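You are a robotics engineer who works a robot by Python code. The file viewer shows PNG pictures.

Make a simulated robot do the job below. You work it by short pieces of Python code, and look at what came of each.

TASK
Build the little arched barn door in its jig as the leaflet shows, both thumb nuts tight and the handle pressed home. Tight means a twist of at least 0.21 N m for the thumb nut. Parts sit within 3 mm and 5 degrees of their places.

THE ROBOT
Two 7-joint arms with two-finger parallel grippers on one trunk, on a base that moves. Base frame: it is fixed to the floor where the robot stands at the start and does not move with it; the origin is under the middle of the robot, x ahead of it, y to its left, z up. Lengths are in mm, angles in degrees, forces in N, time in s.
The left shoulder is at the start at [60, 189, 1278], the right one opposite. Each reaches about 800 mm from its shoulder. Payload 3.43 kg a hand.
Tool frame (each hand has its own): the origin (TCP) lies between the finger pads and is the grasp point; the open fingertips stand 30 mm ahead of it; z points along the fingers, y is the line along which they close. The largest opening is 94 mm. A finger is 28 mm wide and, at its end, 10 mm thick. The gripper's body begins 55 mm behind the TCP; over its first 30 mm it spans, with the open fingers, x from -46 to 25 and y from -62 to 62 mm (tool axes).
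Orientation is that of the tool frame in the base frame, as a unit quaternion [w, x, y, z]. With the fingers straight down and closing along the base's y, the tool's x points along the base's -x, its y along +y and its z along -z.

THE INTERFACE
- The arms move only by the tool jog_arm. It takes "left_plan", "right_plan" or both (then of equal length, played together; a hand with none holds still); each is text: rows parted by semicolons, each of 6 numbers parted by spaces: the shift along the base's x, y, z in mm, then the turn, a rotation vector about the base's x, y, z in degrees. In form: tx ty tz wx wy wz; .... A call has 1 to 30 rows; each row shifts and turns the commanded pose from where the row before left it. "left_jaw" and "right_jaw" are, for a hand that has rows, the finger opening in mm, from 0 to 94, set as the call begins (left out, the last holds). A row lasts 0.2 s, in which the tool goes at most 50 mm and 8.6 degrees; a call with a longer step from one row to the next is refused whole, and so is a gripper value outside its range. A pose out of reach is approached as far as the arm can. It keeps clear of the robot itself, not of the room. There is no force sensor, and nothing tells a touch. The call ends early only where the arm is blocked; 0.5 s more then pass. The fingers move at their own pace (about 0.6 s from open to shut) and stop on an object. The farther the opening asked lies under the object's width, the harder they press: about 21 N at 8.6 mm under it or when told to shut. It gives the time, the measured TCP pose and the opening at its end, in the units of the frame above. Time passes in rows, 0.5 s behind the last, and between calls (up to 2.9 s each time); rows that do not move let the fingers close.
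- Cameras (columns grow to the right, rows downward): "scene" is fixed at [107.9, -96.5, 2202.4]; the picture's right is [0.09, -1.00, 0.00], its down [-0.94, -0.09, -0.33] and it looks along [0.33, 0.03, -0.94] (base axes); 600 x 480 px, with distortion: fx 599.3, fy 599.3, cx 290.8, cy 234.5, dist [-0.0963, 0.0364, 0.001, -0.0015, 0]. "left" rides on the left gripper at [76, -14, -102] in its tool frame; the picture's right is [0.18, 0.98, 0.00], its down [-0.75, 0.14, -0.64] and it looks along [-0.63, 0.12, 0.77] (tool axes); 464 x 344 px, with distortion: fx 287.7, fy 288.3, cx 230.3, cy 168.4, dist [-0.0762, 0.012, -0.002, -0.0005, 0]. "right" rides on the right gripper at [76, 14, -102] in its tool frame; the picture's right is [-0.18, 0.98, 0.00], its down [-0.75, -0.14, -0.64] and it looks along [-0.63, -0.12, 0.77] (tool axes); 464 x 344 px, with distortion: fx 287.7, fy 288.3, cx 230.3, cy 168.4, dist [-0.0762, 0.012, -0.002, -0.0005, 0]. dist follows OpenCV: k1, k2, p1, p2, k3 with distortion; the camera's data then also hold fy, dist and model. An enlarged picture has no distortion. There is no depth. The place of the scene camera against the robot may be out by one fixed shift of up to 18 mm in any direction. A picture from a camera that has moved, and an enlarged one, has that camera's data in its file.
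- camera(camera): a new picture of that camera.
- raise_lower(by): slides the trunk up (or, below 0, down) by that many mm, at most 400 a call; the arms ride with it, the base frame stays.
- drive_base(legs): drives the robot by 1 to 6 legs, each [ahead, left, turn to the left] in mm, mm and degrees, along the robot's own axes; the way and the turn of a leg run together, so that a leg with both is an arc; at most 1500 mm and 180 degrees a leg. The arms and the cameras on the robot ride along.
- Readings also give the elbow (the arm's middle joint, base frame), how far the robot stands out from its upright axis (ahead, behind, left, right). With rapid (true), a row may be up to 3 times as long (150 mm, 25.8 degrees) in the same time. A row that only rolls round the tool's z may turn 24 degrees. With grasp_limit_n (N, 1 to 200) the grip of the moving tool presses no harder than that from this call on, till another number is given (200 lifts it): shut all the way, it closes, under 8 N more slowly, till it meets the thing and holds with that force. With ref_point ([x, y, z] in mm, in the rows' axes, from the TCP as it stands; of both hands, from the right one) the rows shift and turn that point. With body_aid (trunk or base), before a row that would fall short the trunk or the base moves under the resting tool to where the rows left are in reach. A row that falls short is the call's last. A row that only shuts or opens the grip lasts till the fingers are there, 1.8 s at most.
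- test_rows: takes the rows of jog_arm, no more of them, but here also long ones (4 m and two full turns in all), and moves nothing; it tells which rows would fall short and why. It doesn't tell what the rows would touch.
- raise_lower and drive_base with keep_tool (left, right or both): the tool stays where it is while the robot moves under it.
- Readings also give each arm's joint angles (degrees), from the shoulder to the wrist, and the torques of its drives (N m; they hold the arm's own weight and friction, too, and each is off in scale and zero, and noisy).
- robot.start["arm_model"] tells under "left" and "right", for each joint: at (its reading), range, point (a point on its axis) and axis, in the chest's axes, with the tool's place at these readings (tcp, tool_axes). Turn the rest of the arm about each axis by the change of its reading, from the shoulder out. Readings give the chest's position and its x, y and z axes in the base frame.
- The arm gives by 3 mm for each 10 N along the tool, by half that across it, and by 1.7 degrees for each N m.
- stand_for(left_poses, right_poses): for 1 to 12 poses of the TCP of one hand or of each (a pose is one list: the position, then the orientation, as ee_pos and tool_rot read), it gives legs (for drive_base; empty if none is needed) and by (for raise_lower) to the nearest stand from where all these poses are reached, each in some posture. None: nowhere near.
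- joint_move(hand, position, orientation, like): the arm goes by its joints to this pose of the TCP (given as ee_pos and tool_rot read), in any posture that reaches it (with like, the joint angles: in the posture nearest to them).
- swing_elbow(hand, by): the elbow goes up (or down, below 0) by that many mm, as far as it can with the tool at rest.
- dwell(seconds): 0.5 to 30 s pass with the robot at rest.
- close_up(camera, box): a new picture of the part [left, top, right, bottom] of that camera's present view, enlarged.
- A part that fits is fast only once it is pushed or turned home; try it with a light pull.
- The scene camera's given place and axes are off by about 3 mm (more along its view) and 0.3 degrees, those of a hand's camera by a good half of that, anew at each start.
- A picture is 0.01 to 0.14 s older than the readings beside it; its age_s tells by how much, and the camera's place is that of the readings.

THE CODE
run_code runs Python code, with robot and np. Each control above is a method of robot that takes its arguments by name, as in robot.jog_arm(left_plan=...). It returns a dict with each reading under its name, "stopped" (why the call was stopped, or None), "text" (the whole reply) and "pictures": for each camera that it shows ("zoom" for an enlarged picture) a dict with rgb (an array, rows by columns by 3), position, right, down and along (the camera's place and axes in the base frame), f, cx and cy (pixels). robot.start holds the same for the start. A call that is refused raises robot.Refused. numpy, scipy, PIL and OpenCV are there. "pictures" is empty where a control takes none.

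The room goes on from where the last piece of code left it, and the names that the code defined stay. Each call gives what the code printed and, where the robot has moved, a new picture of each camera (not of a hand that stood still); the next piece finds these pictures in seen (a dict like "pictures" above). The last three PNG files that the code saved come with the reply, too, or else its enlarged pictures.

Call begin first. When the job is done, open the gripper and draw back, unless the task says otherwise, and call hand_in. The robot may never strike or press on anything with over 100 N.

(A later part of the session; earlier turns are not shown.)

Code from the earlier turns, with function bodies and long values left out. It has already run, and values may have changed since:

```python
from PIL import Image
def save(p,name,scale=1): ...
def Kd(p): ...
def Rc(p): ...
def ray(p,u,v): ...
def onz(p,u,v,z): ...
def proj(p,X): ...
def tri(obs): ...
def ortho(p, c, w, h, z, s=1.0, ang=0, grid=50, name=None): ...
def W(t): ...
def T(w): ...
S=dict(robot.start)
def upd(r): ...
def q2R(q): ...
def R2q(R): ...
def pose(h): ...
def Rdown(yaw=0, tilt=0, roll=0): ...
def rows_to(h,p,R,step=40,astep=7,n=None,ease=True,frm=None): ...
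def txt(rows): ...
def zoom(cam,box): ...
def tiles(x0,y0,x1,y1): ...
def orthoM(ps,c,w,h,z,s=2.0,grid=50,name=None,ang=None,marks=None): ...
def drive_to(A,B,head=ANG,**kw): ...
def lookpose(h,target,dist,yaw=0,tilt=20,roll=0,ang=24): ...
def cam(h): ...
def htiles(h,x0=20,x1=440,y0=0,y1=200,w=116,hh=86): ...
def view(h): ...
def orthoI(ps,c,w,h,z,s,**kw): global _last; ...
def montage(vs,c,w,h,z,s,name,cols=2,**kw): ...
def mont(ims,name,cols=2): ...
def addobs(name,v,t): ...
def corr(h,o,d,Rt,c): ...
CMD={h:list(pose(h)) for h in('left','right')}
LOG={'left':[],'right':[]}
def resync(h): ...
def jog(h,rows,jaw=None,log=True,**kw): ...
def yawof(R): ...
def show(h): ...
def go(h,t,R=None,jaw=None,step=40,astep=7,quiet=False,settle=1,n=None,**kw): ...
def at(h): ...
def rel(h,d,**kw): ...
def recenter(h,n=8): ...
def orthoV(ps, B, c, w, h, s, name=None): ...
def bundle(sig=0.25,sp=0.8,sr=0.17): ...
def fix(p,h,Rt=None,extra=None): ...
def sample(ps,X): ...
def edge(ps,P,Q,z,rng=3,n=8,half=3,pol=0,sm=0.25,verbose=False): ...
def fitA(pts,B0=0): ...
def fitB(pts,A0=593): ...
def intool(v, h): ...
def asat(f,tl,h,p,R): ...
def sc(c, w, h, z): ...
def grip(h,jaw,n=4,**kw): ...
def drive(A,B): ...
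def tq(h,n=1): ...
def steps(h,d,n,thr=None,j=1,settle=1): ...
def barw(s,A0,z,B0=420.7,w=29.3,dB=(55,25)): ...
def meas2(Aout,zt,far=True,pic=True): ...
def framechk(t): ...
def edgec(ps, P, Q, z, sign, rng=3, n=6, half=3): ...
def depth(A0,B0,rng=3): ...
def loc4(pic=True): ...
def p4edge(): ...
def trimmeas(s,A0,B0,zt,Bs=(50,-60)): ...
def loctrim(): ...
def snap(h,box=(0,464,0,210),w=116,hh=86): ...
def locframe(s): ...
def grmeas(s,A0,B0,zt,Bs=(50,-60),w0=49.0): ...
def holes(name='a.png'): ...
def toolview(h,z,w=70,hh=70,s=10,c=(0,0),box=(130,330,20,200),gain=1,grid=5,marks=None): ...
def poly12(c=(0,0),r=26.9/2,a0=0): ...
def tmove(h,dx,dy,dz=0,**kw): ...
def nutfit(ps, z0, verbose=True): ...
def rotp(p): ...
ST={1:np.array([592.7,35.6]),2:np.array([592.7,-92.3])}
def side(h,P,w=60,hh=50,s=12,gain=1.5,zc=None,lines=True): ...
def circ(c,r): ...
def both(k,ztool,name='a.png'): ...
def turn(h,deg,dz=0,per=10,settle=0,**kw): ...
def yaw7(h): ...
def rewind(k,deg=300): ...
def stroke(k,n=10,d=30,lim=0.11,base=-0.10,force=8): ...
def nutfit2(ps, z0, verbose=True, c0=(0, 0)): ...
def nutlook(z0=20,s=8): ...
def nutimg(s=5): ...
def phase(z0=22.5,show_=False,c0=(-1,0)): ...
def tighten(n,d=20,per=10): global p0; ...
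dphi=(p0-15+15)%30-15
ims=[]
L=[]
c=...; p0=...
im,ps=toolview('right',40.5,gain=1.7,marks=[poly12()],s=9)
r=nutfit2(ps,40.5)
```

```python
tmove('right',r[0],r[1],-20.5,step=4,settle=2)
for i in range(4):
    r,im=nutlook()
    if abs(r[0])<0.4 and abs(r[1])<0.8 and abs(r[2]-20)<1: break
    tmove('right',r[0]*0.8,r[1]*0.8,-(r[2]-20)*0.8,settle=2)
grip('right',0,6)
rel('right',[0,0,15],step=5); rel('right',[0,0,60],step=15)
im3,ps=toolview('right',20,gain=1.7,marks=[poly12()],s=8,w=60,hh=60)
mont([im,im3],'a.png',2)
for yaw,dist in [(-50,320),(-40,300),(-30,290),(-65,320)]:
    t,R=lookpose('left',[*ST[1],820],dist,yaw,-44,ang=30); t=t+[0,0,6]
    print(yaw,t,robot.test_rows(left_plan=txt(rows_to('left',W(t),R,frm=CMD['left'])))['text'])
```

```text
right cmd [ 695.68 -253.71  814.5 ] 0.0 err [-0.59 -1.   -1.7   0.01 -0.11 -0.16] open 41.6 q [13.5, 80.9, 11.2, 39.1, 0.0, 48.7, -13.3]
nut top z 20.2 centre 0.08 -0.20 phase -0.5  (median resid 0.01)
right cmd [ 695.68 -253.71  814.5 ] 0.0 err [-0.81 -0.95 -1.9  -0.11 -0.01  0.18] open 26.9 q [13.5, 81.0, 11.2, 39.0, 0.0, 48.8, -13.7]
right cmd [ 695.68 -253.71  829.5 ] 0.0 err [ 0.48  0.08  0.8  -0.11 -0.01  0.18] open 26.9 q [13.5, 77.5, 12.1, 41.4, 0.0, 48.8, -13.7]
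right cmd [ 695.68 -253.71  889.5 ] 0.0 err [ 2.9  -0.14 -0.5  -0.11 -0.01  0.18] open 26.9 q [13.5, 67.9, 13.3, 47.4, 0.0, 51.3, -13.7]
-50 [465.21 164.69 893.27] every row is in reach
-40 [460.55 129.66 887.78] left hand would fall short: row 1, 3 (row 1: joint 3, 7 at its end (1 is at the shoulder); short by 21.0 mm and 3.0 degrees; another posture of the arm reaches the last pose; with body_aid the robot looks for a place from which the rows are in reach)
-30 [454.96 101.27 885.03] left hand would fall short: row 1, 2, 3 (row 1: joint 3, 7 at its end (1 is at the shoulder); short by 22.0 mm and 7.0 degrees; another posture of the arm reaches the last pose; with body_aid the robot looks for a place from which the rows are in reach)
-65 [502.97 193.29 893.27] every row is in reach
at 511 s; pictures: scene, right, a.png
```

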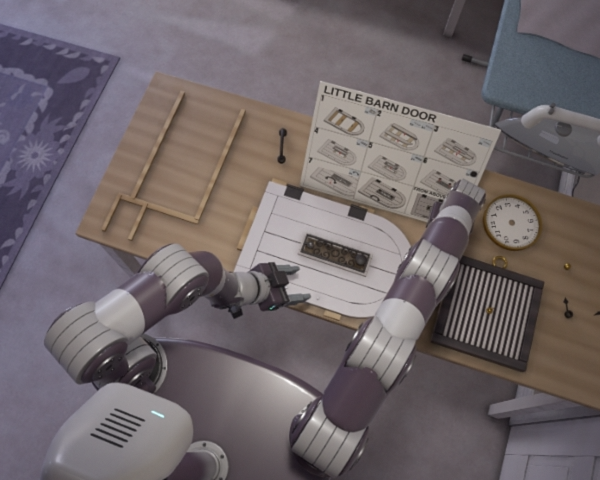

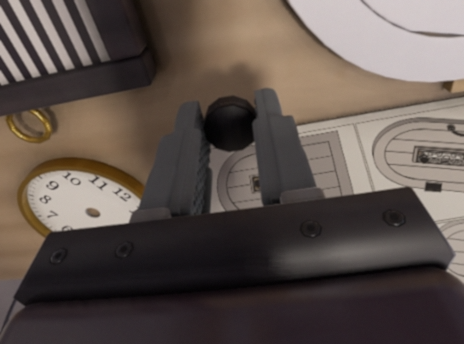

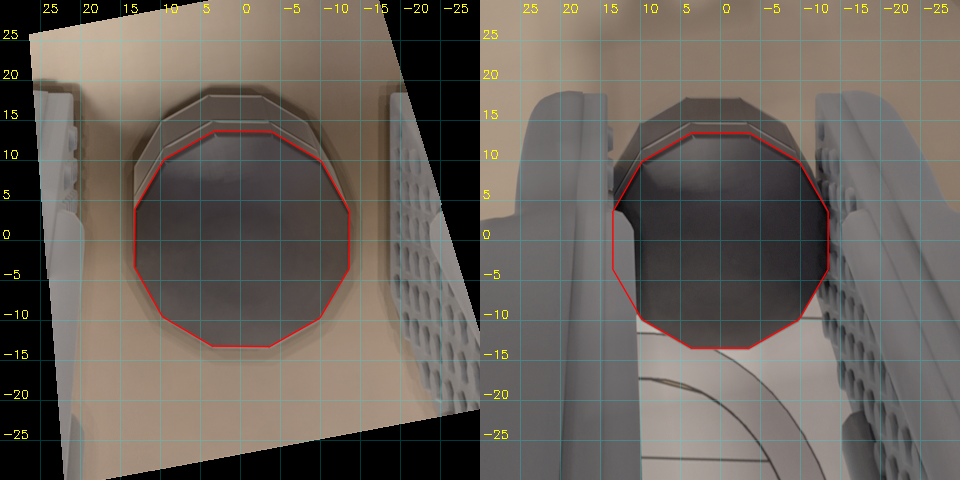

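```python
t,R=lookpose('left',[*ST[1],820],320,-50,-44,ang=30); t=t+[0,0,6]
go('left',t,R,step=25,settle=2)
go('right',[610,-150,895],Rdown(60),step=20)
go('right',[*ST[1],895],Rdown(150),step=20)
go('right',[*ST[1],864],step=6,settle=2)
ps=both(1,864-811.8)
```

```text
left cmd [465.21 164.69 893.27] -50.0 err [ 1.44  1.24  0.93  0.12  0.29 -0.34] open 59.7 q [6.7, -3.6, 93.0, 85.4, 118.0, 41.1, -173.3]
right cmd [ 610. -150.  895.] 60.0 err [-0.19  1.36 -0.2  -0.   -0.    0.15] open 26.9 q [2.8, 42.8, 29.8, 76.0, -0.1, 31.4, -62.9]
right cmd [592.69  35.6  895.  ] 150.0 err [0.02 2.9  1.   0.13 0.1  0.16] open 26.9 q [-21.4, 45.3, 28.1, 72.8, 0.2, 33.8, -129.0]
right cmd [592.7  35.6 864. ] 150.0 err [0.38 3.92 0.6  0.02 0.11 0.16] open 26.9 q [-21.2, 50.0, 28.6, 70.0, 0.1, 31.4, -129.1]
at 520 s; pictures: scene, right, left, a.png
```

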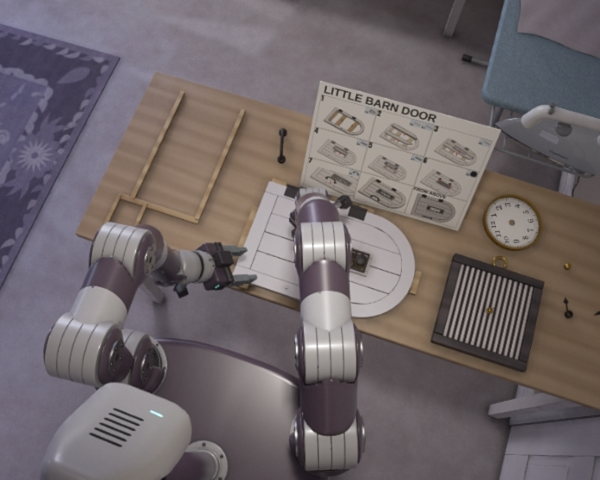

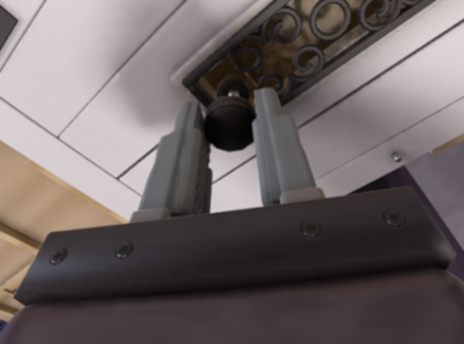

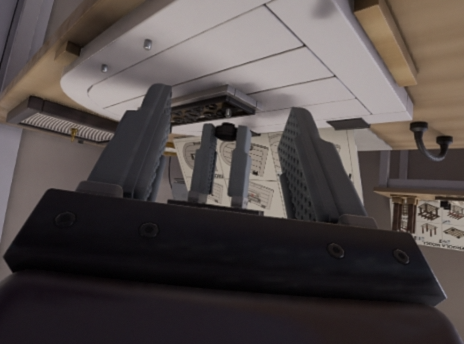

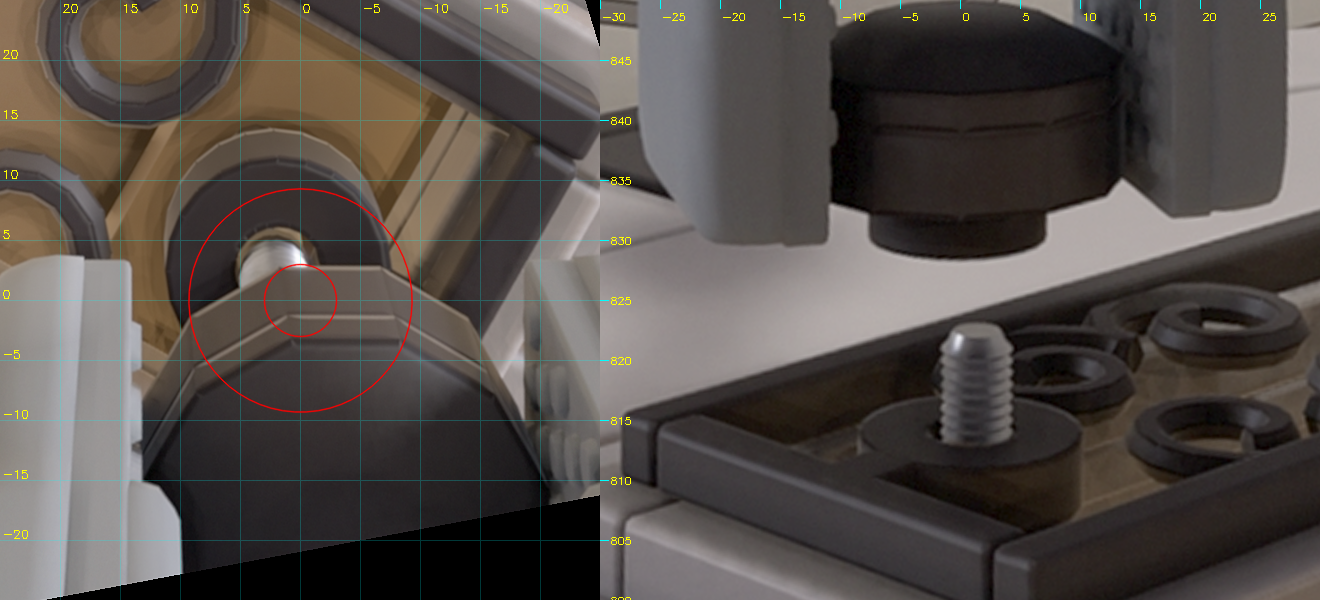

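```python
rel('right',[0.1,-2.4,-6],step=2,settle=2)
ps=both(1,858+1.5-811.8)
```

```text
right cmd [592.8  33.2 858. ] 150.0 err [ 1.67  1.11 -0.8   0.13  0.1   0.16] open 26.9 q [-20.8, 50.8, 28.9, 69.6, 0.1, 30.7, -129.5]
at 522 s; pictures: scene, right, a.png
```

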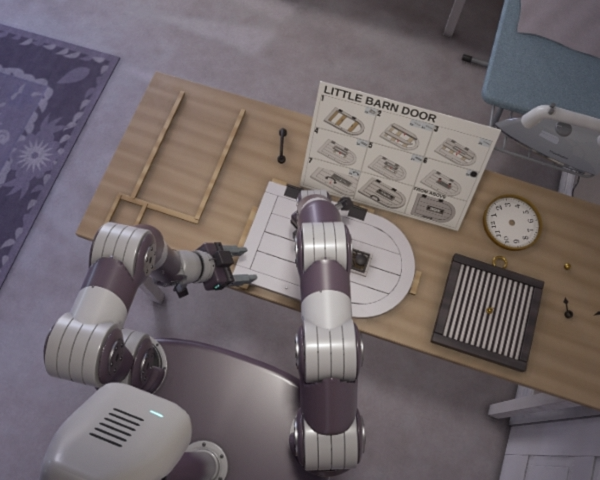

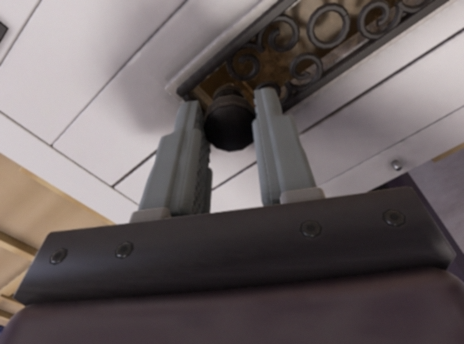

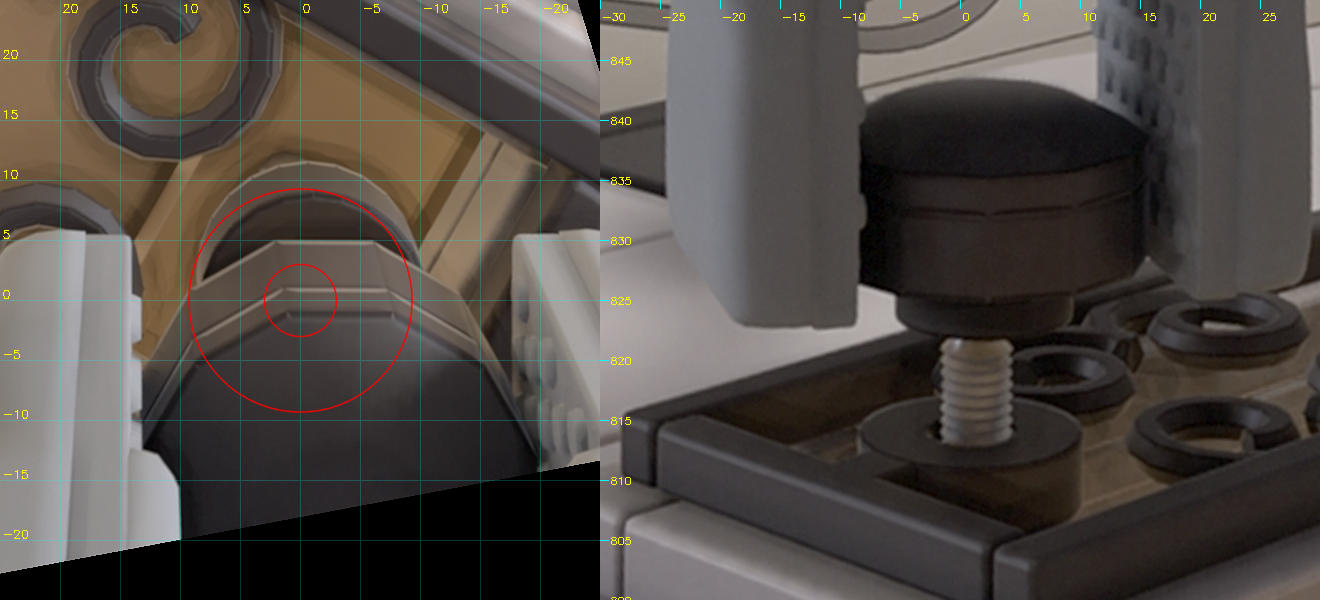

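```python
rel('right',[0.3,0.5,-0.5],settle=1)
steps('right',[0,0,-1.2],7,thr=1.6)
Image.fromarray(side('left',[*ST[1],822],w=50,hh=34,s=16)).save('a.png')
```

```text
right cmd [593.1  33.7 857.5] 150.0 err [ 1.37  0.61 -0.2   0.13  0.1   0.16] open 26.9 q [-20.8, 50.8, 28.9, 69.6, 0.1, 30.7, -129.5]
   start [593.1  33.7 857.5] [  0.09 -14.18 -11.47  -3.3   -0.08  -0.09  -0.11]
   [593.1  33.7 856.3] err [ 1.25  1.92 -1.1 ] dT [ 0.27  0.18  0.08 -0.03  0.   -0.11 -0.02]
   [593.1  33.7 855.1] err [0.64 1.04 0.7 ] dT [ 0.09 -0.02  0.02 -0.01 -0.02 -0.06  0.03]
   [593.1  33.7 853.9] err [1.03 0.73 0.7 ] dT [ 1.28  0.38  0.96  1.24 -0.2   0.6   0.  ]
   [593.1  33.7 852.7] err [ 0.77  1.38 -0.  ] dT [ 0.87  0.44  0.49  0.33 -0.14  0.14 -0.03]
   [593.1  33.7 851.5] err [0.57 1.34 1.3 ] dT [ 1.04  0.55  0.96  1.23 -0.26  0.55  0.01]
   [593.1  33.7 850.3] err [-0.57  0.95  1.4 ] dT [ 1.87  0.8   0.28  0.08 -0.33  0.07 -0.03]
   [593.1  33.7 849.1] err [-0.59  1.05  2.6 ] dT [ 0.4   2.5   1.42  0.55 -0.01  0.01 -0.01]
at 526 s; pictures: scene, right, a.png
```

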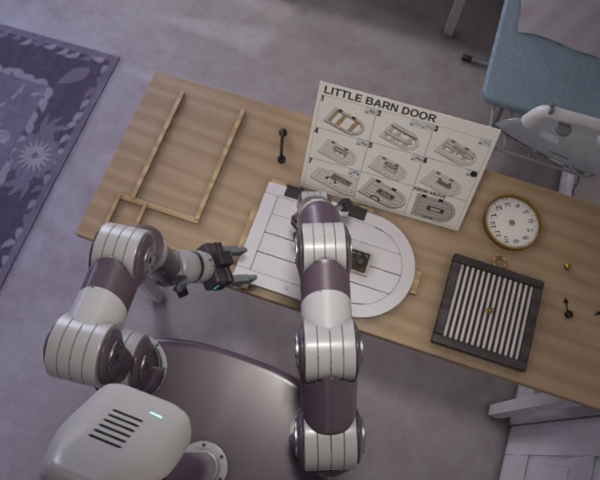

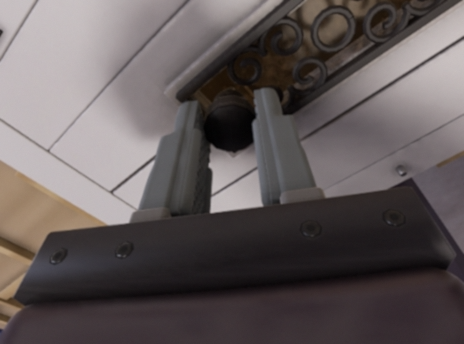

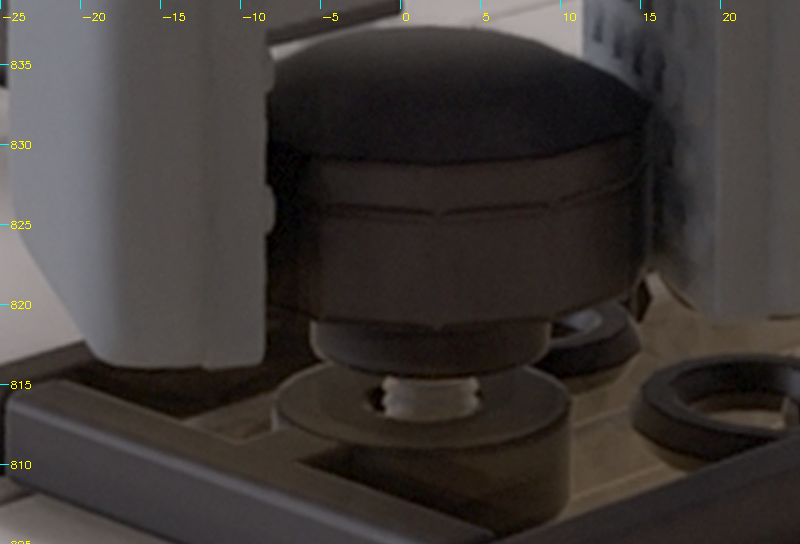

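```python
def stroke(n,d=30,lim=0.12,base=-0.10,force=8):
    grip('right',0,7,grasp_limit_n=force); log=[]
    for i in range(n):
        r=turn('right',-d); log.append((round(yaw7('right')),S['right_joint torques'][6]))
        if r.get('short') or S['right_joint torques'][6]-base>lim: print(log); return True
    print(log); return False
def rewind(k,deg=300,lift=0):
    if lift: rel('right',[0,0,lift],quiet=True)
    jog('right',[np.zeros(6)]*3,jaw=38,log=False)
    turn('right',deg,per=20,settle=2)
    r,im=nutlook()
    if abs(r[0])<3 and abs(r[1])<3 and abs(r[2]-20)<5:
        tmove('right',r[0]*0.7,r[1]*0.7,-(r[2]-19.8),settle=2)
    else: print('odd fit; no correction')
    return side('left',[*ST[k],822],w=50,hh=34,s=10)
ims=[]
hit=stroke(9)
ims.append(rewind(1,300,lift=1.2))
hit=hit or stroke(10)
ims.append(rewind(1))
mont(ims,'a.png',2)
```

```text
right cmd [593.1  33.7 849.1] 150.0 err [-0.57  0.95  2.6   0.24  0.08  0.16] open 27.2 q [-20.7, 52.0, 28.8, 68.9, 0.5, 30.4, -130.0]
[(-99, -0.1), (-69, -0.08), (-39, -0.13), (-9, -0.09), (21, -0.12), (51, -0.05), (81, -0.13), (111, -0.13), (141, -0.09)]
nut top z 19.4 centre 0.09 0.29 phase -1.1  (median resid 0.07)
right cmd [593.16  33.49 850.66] -180.0 err [ 0.41  1.93  0.24 -0.11 -0.01  0.07] open 38.1 q [-21.0, 51.7, 29.5, 68.6, -0.3, 30.2, -158.7]
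right cmd [593.16  33.49 850.66] -180.0 err [ 0.41  1.93  0.44 -0.38  0.3   0.07] open 27.1 q [-21.0, 52.0, 29.2, 68.3, -0.4, 30.9, -158.7]
[(-129, -0.09), (-100, -0.09), (-69, -0.07), (-39, -0.08), (-9, -0.12), (21, -0.09), (50, -0.1), (81, -0.17), (111, -0.07), (141, -0.13)]
nut top z 21.0 centre -0.26 -0.81 phase -3.8  (median resid 0.08)
right cmd [592.98  34.06 849.44] -180.0 err [-0.5   0.37 -0.14 -0.14  0.21 -0.05] open 38.3 q [-21.0, 51.9, 29.5, 68.2, -0.3, 30.5, -158.7]
at 559 s; pictures: scene, right, a.png
```

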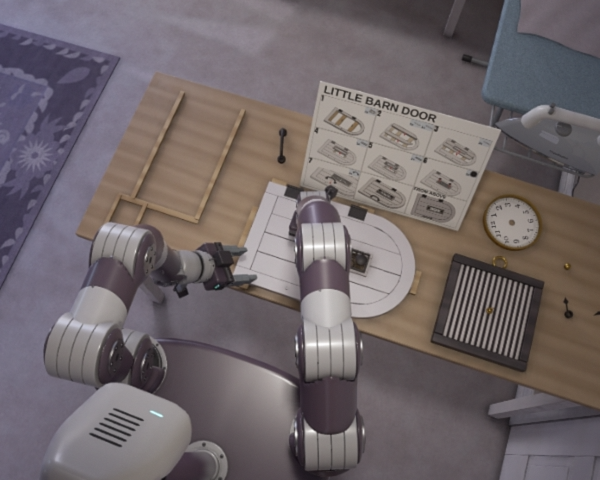

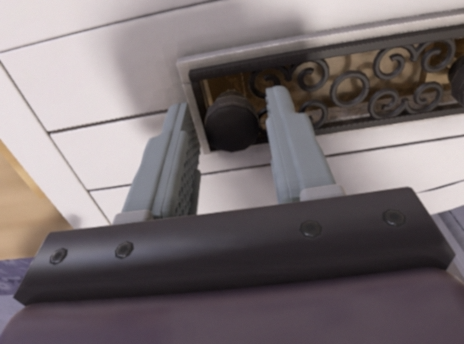

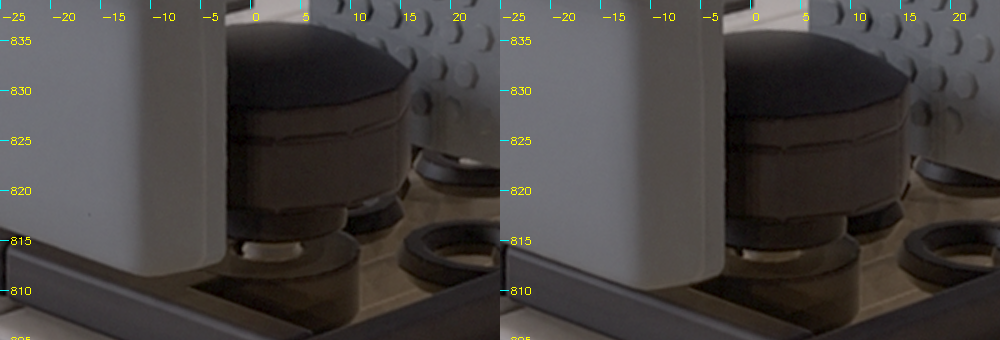

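```python
ims=[]
for j in range(2):
    hit=stroke(10,force=10)
    if hit: break
    ims.append(rewind(1))
print(hit)
mont(ims,'a.png',2)
```

```text
right cmd [592.98  34.06 849.44] -180.0 err [-0.74  0.1   0.26 -0.11 -0.01 -0.05] open 27.5 q [-21.0, 51.7, 29.6, 68.4, -0.3, 30.3, -158.8]
[(-129, -0.08), (-99, -0.11), (-69, -0.07), (-39, -0.18), (-9, -0.13), (21, -0.09), (51, -0.08), (81, -0.14), (111, -0.09), (141, -0.1)]
nut top z 17.8 centre 1.99 0.30 phase -4.0  (median resid 0.15)
right cmd [594.38  33.85 851.48] -180.0 err [-0.68  1.08  0.02 -0.1  -0.13  0.29] open 37.4 q [-20.9, 51.7, 29.6, 68.0, -0.3, 30.5, -159.1]
right cmd [594.38  33.85 851.48] -180.0 err [-0.68  1.08  0.22 -0.15  0.33  0.18] open 27.3 q [-20.9, 52.1, 29.2, 67.6, -0.2, 31.5, -159.1]
[(-129, -0.07), (-99, -0.11), (-69, -0.09), (-39, -0.05), (-10, -0.05), (21, -0.11), (51, -0.11), (81, -0.09), (111, -0.12), (141, -0.09)]
nut top z 19.0 centre 2.61 0.17 phase -5.5  (median resid 0.36)
right cmd [596.21  33.73 852.24] -180.0 err [-0.57  0.03  0.06 -0.21 -0.14 -0.05] open 38.0 q [-20.8, 51.6, 29.5, 67.9, -0.2, 30.8, -159.0]
False
at 595 s; pictures: scene, a.png
```

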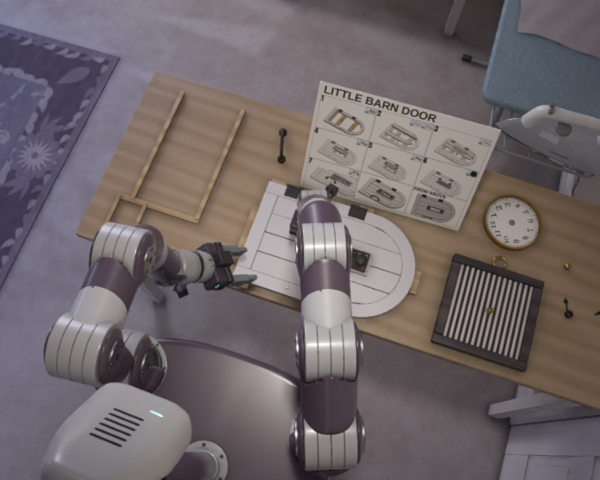

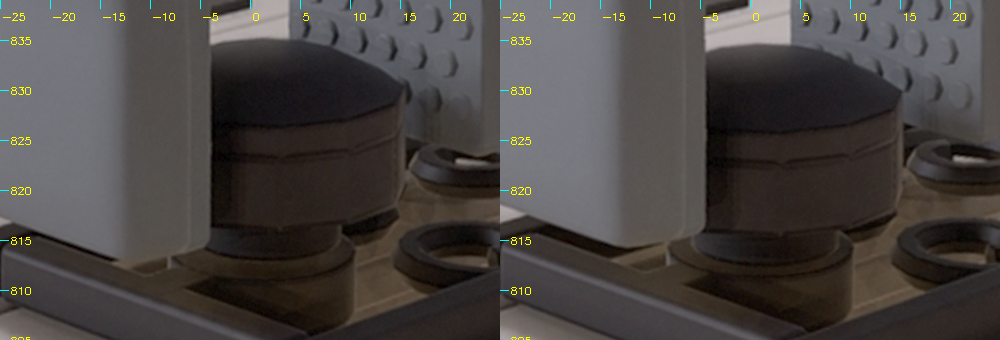

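```python
go('right',[593.0,34.0,847.5],step=2,settle=2)
turn('right',-30,settle=2)
im,ps=toolview('right',20,gain=1.7,marks=[poly12(a0=-5.5)],s=10,w=60,hh=60); r=nutfit2(ps,20)
p0,c,im2=phase(23); print(p0,c)
Image.fromarray(np.hstack([im,side('left',[*ST[1],822],w=50,hh=40,s=15)])).save('a.png')
```

```text
right cmd [593.   34.  847.5] -180.0 err [ 0.7   0.52  0.9  -0.21 -0.14 -0.05] open 38.0 q [-20.8, 52.0, 29.8, 67.9, -0.2, 30.2, -158.9]
nut top z 13.7 centre 4.42 1.49 phase -4.4  (median resid 0.15)
-5.0 (np.float64(-0.09999999999999787), np.float64(-2.220446049250313e-16))
at 597 s; pictures: scene, right, a.png
```

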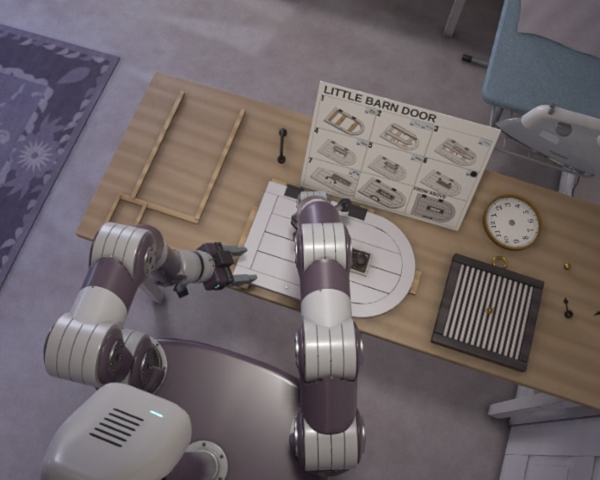

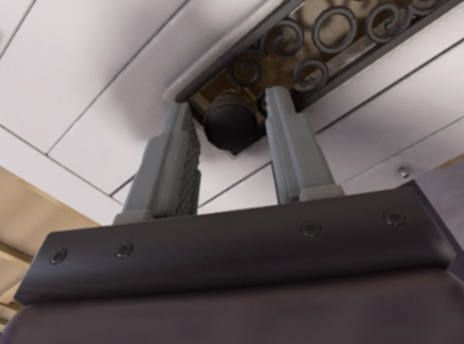

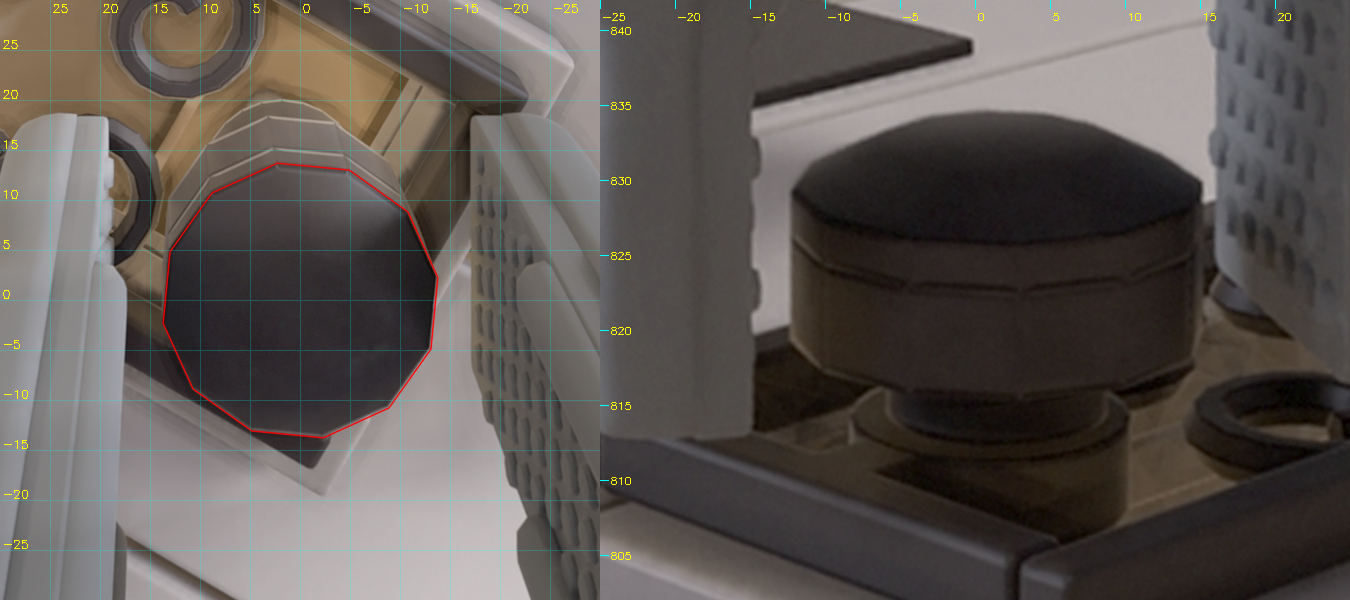

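```python
turn('right',25,settle=1); turn('right',-5,settle=1)
base=np.mean([tq('right',2)[6] for _ in range(3)]); print('free',base)
grip('right',0,6,grasp_limit_n=200)
p0,c,im=phase(23,c0=(-0.5,0)); ims=[im]; print(p0,c)
def tighten(n,d=20,per=10,stop=None):
    global p0
    for i in range(n):
        if yaw7('right')+d>168: print('wrist at end'); break
        turn('right',-d,per=per); t7=S['right_joint torques'][6]
        p,c,im=phase(23,c0=(-0.5,0)); ims.append(im); slip=(p0-p+4)%30-4; p0=p
        print('q7 %.1f torque %.2f phase %.1f slip %.1f followed %.1f'%(yaw7('right'),t7-base,p,slip,d-slip),np.round(c,1),S['right_err'][:3])
        if stop and d-slip<stop: break
tighten(15,stop=5)
mont(ims,'a.png',6)
```

```text
free -0.11333333333333333
right cmd [593.   34.  847.5] 170.0 err [ 0.36  1.88 -0.1  -0.35  0.1   0.08] open 27.1 q [-21.0, 52.1, 29.7, 67.8, -0.5, 30.6, -148.7]
-15.0 (np.float64(0.5000000000000022), np.float64(-2.220446049250313e-16))
q7 -128.9 torque 0.00 phase 14.5 slip 0.5 followed 19.5 [ 0.5 -0. ] [ 0.39  2.2  -0.2 ]
q7 -109.1 torque 0.03 phase 14.5 slip 0.0 followed 20.0 [ 0.5 -0. ] [ 0.63  2.46 -0.2 ]
q7 -89.3 torque 0.02 phase 14.5 slip 0.0 followed 20.0 [ 0.5 -0. ] [ 1.12  2.58 -0.7 ]
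q7 -69.4 torque 0.02 phase 14.5 slip 0.0 followed 20.0 [ 0.5 -0. ] [ 1.53  2.58 -0.7 ]
q7 -49.6 torque 0.03 phase 14.0 slip 0.5 followed 19.5 [ 0.5 -0. ] [0.8  1.78 0.1 ]
q7 -29.4 torque 0.05 phase 14.0 slip 0.0 followed 20.0 [ 0.5 -0. ] [1.04 1.64 0.1 ]
q7 -8.9 torque 0.01 phase 14.0 slip 0.0 followed 20.0 [ 0.5 -0. ] [1.21 1.37 0.  ]
q7 11.1 torque 0.05 phase 14.0 slip 0.0 followed 20.0 [ 0.5 -0. ] [ 0.69 -0.71  1.  ]
q7 31.2 torque 0.04 phase 14.0 slip 0.0 followed 20.0 [ 0.5 -0. ] [ 0.47 -1.08  0.9 ]
q7 51.3 torque 0.00 phase 14.0 slip 0.0 followed 20.0 [ 0.5 -0. ] [ 1.13  0.01 -0.5 ]
q7 71.4 torque 0.02 phase 14.0 slip 0.0 followed 20.0 [ 0.5 -0. ] [ 0.77 -0.18 -0.6 ]
q7 91.4 torque 0.04 phase 14.5 slip -0.5 followed 20.5 [ 0.4 -0. ] [ 0.02 -0.06 -1.2 ]
q7 111.1 torque 0.04 phase 14.5 slip 0.0 followed 20.0 [ 0.4 -0. ] [-0.3  -0.03 -1.3 ]
q7 130.7 torque 0.09 phase 14.0 slip 0.5 followed 19.5 [ 0.4 -0. ] [-1.22 -0.05 -0.1 ]
q7 151.0 torque 0.06 phase 13.5 slip 0.5 followed 19.5 [ 0.4 -0. ] [-1.49  0.19 -0.1 ]
at 613 s; pictures: scene, right, a.png
```

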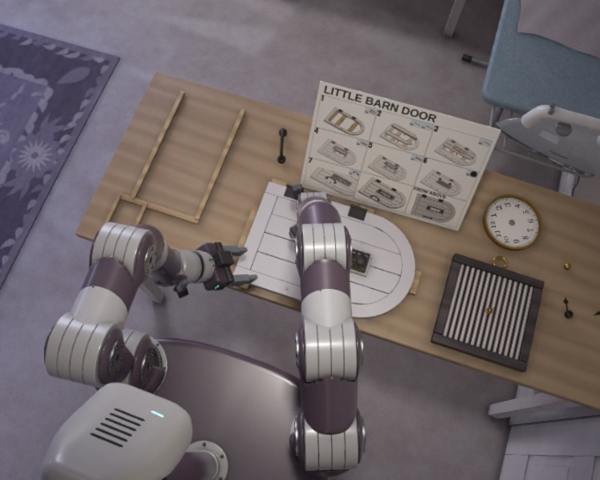

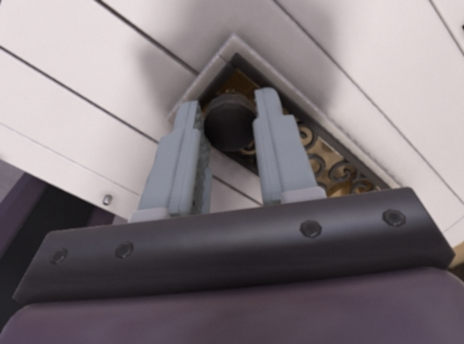

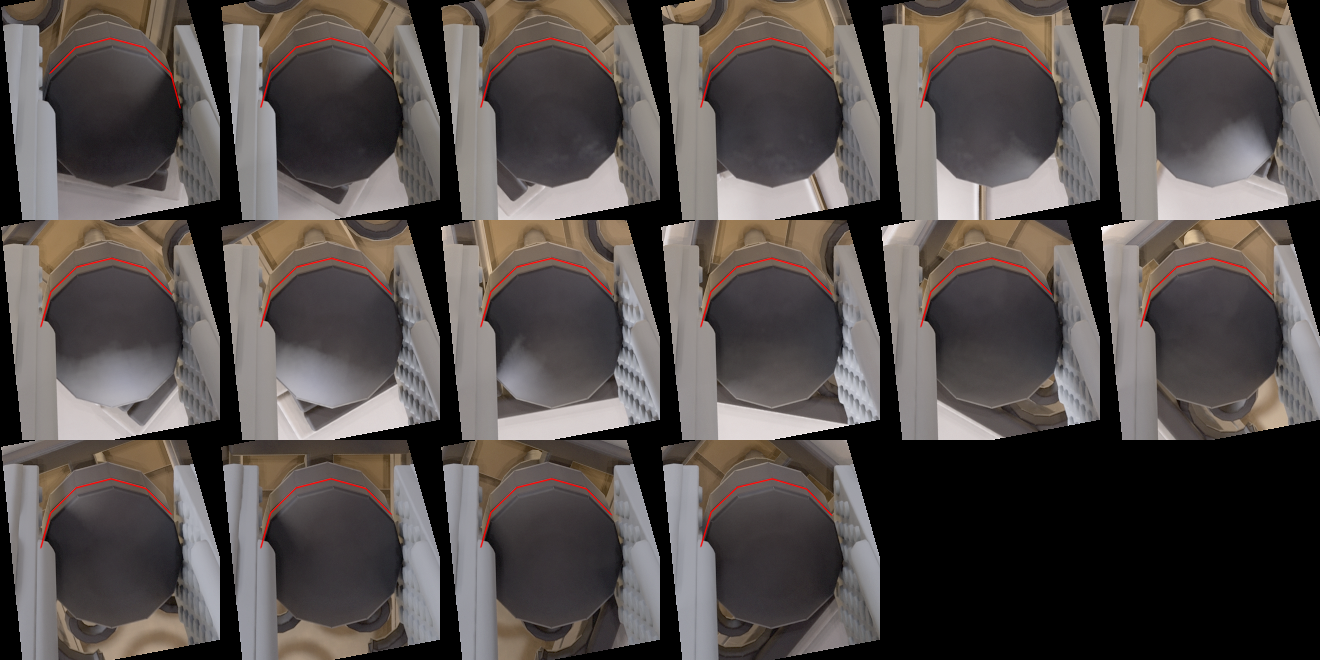

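```python
jog('right',[np.zeros(6)]*3,jaw=38,log=False)
turn('right',305,per=20,settle=1); rel('right',[0,0,-0.8]); turn('right',-3.5,settle=1)
grip('right',0,6)
p0,c,im=phase(23,c0=(-0.5,0)); ims=[im]; print(p0,c)
tighten(15,stop=4)
mont(ims,'a.png',6)
```

```text
right cmd [593.   34.  846.7] 175.0 err [ 0.07  0.16 -1.9  -0.12  0.11  0.21] open 38.4 q [-20.8, 52.1, 30.0, 67.8, 0.0, 30.0, -154.3]
right cmd [593.   34.  846.7] 171.5 err [-0.22  1.74  0.6  -0.01  0.23  0.1 ] open 27.0 q [-20.9, 52.4, 29.8, 67.5, -0.1, 30.5, -150.8]
-14.0 (np.float64(-2.0), np.float64(-2.220446049250313e-16))
q7 -131.2 torque 0.20 phase -14.0 slip 0.0 followed 20.0 [-2. -0.] [-0.25  1.42  0.6 ]
q7 -110.7 torque 0.13 phase 14.5 slip 1.5 followed 18.5 [-1.6 -0. ] [ 0.58  0.6  -0.4 ]
q7 -91.2 torque 0.18 phase 12.5 slip 2.0 followed 18.0 [-1.5 -0. ] [ 0.41  0.45 -0.4 ]
q7 -71.0 torque 0.26 phase 13.5 slip -1.0 followed 21.0 [-1.6 -0. ] [ 0.31  0.43 -0.4 ]
q7 -51.2 torque 0.26 phase 11.5 slip 2.0 followed 18.0 [-1.5 -0. ] [ 0.16  0.6  -0.5 ]
q7 -30.8 torque 0.13 phase 7.5 slip 4.0 followed 16.0 [-1. -0.] [ 1.47  0.71 -0.4 ]
q7 -10.7 torque 0.05 phase -11.0 slip 18.5 followed 1.5 [-0.1 -0. ] [1.96 1.66 1.1 ]
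at 627 s; pictures: scene, right, a.png
```

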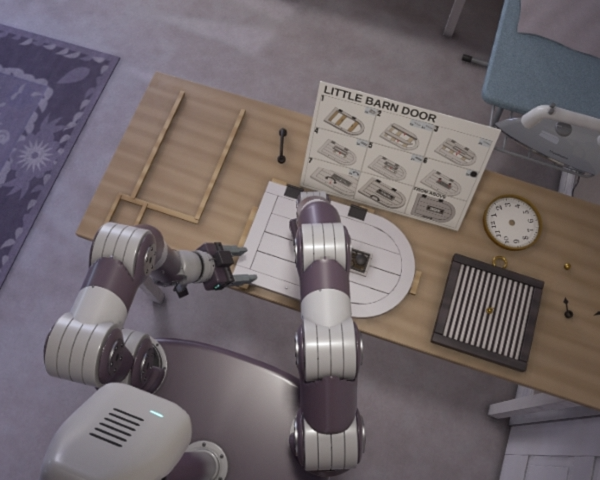

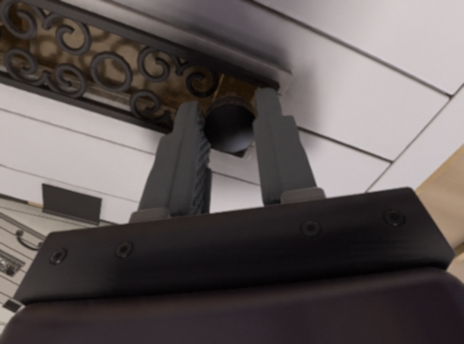

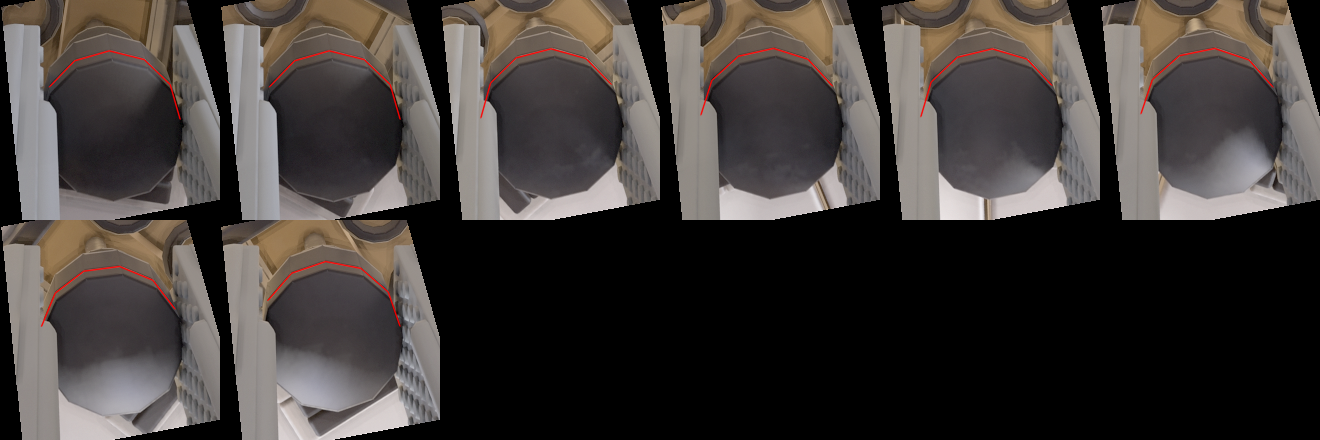

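```python
ims=[]
tighten(5,d=12,per=12)
L=[]
for i in range(24):
    turn('right',-3.75); L.append(S['right_joint torques'][6])
    if i%4==3:
        p,c,im=phase(23,c0=(-0.5,0)); ims.append(im); print('phase',p,'slip',(p0-p+4)%30-4,'of 15'); p0=p
print(np.array(L)-base)
mont(ims,'a.png',6)
```

```text
q7 1.5 torque 0.05 phase 7.5 slip 11.5 followed 0.5 [-0.1 -0. ] [2.18 1.61 0.9 ]
q7 13.0 torque 0.27 phase -2.5 slip 10.0 followed 2.0 [-1.1 -0. ] [ 0.84  0.76 -0.5 ]
q7 25.2 torque 0.23 phase -14.5 slip 12.0 followed 0.0 [-1. -0.] [ 0.92  0.89 -0.5 ]
q7 37.3 torque 0.16 phase 4.5 slip 11.0 followed 1.0 [-1.4 -0. ] [ 0.58  1.01 -0.5 ]
q7 49.3 torque 0.08 phase -8.0 slip 12.5 followed -0.5 [-0.9 -0. ] [ 0.92  0.89 -0.4 ]
phase 9.0 slip 13.0 of 15
phase -3.5 slip 12.5 of 15
phase 11.0 slip 15.5 of 15
phase -4.0 slip 15.0 of 15
phase 13.5 slip 12.5 of 15
phase 0.0 slip 13.5 of 15
[0.17 0.14 0.27 0.31 0.27 0.26 0.2  0.13 0.22 0.09 0.2  0.12 0.14 0.19 0.17 0.24 0.21 0.26 0.2  0.24 0.19 0.21 0.21 0.19]
at 642 s; pictures: scene, right, a.png
```

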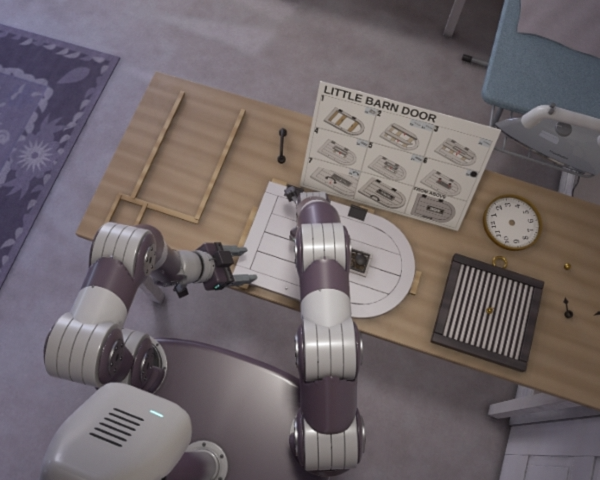

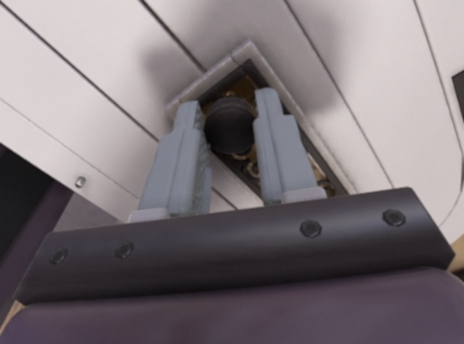

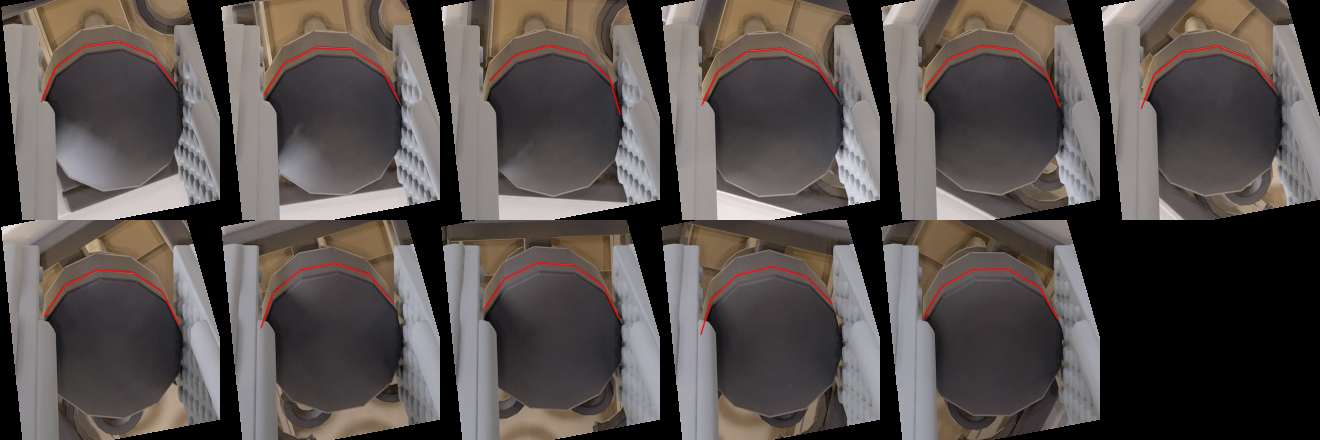

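```python
grip('right',42,3)
rel('right',[0,0,20],step=7); rel('right',[0,0,15],step=15)
turn('right',230,per=20)
go('right',[ST[2][0]+0.5,ST[2][1]-0.5,882],Rdown(120),step=25)
go('right',[ST[2][0]+0.5,ST[2][1]-0.5,847.5],step=5,settle=2)
im,ps=toolview('right',20,gain=1.7,marks=[poly12()],s=10,w=60,hh=60); r=nutfit2(ps,20)
p0,c,im2=phase(23,c0=(-0.5,0)); print(p0,c)
Image.fromarray(im).save('a.png')
```

```text
right cmd [593.   34.  846.7] -118.5 err [-0.32  1.3  -0.6  -0.32  0.04 -0.1 ] open 42.3 q [-21.0, 52.2, 29.9, 67.7, -0.4, 30.2, 140.0]
right cmd [593.   34.  866.7] -118.5 err [-0.4  -0.06  0.3  -0.32  0.04 -0.1 ] open 42.3 q [-20.9, 48.6, 29.9, 70.0, -0.4, 31.4, 139.8]
right cmd [593.   34.  881.7] -118.5 err [ 1.67  0.76  0.8  -0.32  0.04 -0.1 ] open 42.3 q [-20.8, 46.6, 29.6, 71.1, -0.3, 32.7, 139.7]
right cmd [593.2 -92.8 882. ] 120.0 err [ 0.72  0.69  0.4   0.06 -0.15  0.11] open 42.3 q [-4.7, 41.6, 33.4, 77.3, 0.4, 27.6, -115.8]
right cmd [593.2 -92.8 847.5] 120.0 err [-0.57  0.89  1.1   0.06 -0.15  0.11] open 42.3 q [-4.6, 46.6, 34.0, 74.2, 0.4, 25.0, -115.9]
nut top z 21.0 centre 0.08 0.79 phase 14.3  (median resid 0.05)
-13.5 (np.float64(0.20000000000000195), np.float64(0.7999999999999996))
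at 652 s; pictures: scene, right, a.png
```

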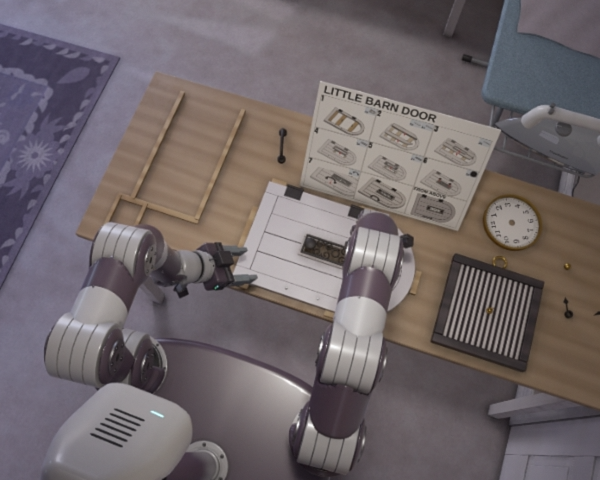

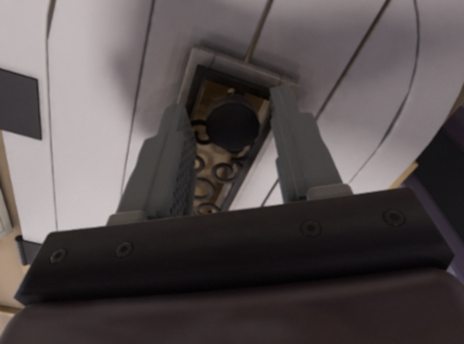

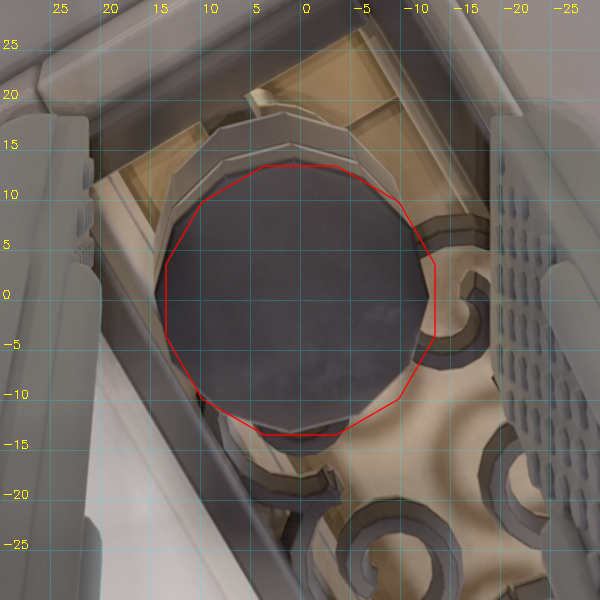

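```python
tmove('right',0,0.6,-1,settle=2); turn('right',-1,settle=1)
base=np.mean([tq('right',2)[6] for _ in range(3)]); print('free',base)
grip('right',0,6)
p0,c,im=phase(23,c0=(-0.5,0)); ims=[im]; print(p0,c)
L=[]
for i in range(20):
    turn('right',-3.75); L.append(S['right_joint torques'][6])
    if i%4==3:
        p,c,im=phase(23,c0=(-0.5,0)); ims.append(im); print('phase',p,'slip',(p0-p+4)%30-4,'of 15'); p0=p
print(np.array(L)-base)
grip('right',42,3)
rel('right',[0,0,20],step=7); rel('right',[0,0,40],step=15)
go('right',[430,-300,980],Rdown(0),step=30)
rel('left',[0,0,60],step=15)
t=sc((600,0),500,320,798)
_=orthoM(t,(593,-20),440,290,798,s=2.6,name='a.png',grid=50)
t=sc((830,200),100,160,800)
_=orthoM(t,(840,195),100,140,790,s=6,name='b.png',grid=10)
```

```text
right cmd [592.68 -93.1  846.5 ] 120.0 err [ 0.55 -0.82  1.5   0.06 -0.15  0.11] open 42.3 q [-4.5, 46.8, 34.0, 74.1, 0.4, 24.8, -115.9]
free -0.09833333333333334
right cmd [592.68 -93.1  846.5 ] 119.0 err [ 0.24 -1.21 -1.1   0.15  0.06  0.29] open 26.9 q [-4.4, 47.1, 34.0, 73.9, 0.4, 24.9, -115.2]
12.0 (np.float64(-1.4999999999999996), np.float64(-0.20000000000000018))
phase 1.5 slip 10.5 of 15
phase -14.0 slip 15.5 of 15
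phase 7.5 slip 8.5 of 15
phase -6.0 slip 13.5 of 15
phase 8.5 slip 15.5 of 15
[0.12 0.22 0.14 0.08 0.08 0.13 0.1  0.05 0.25 0.28 0.3  0.33 0.25 0.15 0.21 0.23 0.1  0.19 0.14 0.09]
right cmd [592.68 -93.1  846.5 ] 44.0 err [ 0.51  0.61  1.1  -0.   -0.    0.23] open 42.3 q [-4.7, 46.8, 34.0, 74.1, -0.1, 25.0, -39.5]
right cmd [592.68 -93.1  866.5 ] 44.0 err [ 1.04  0.95  1.5  -0.05 -0.16  0.23] open 42.3 q [-4.7, 43.5, 33.7, 76.2, -0.1, 26.5, -39.4]
right cmd [592.68 -93.1  906.5 ] 44.0 err [-1.6   0.4   1.   -0.05 -0.16  0.23] open 42.3 q [-4.7, 37.5, 32.9, 79.7, -0.1, 29.7, -39.5]
right cmd [ 430. -300.  980.] -0.0 err [ 0.62 -0.76 -0.8   0.01 -0.11  0.18] open 42.3 q [33.5, 9.1, 39.5, 106.4, 0.2, 24.9, -33.9]
left cmd [465.21 164.69 953.27] -50.0 err [ 1.87  0.32  1.13  0.21  0.38 -0.23] open 59.7 q [6.5, -13.9, 82.6, 100.3, 111.9, 38.6, -165.0]
at 675 s; pictures: scene, right, left, a.png, b.png
```

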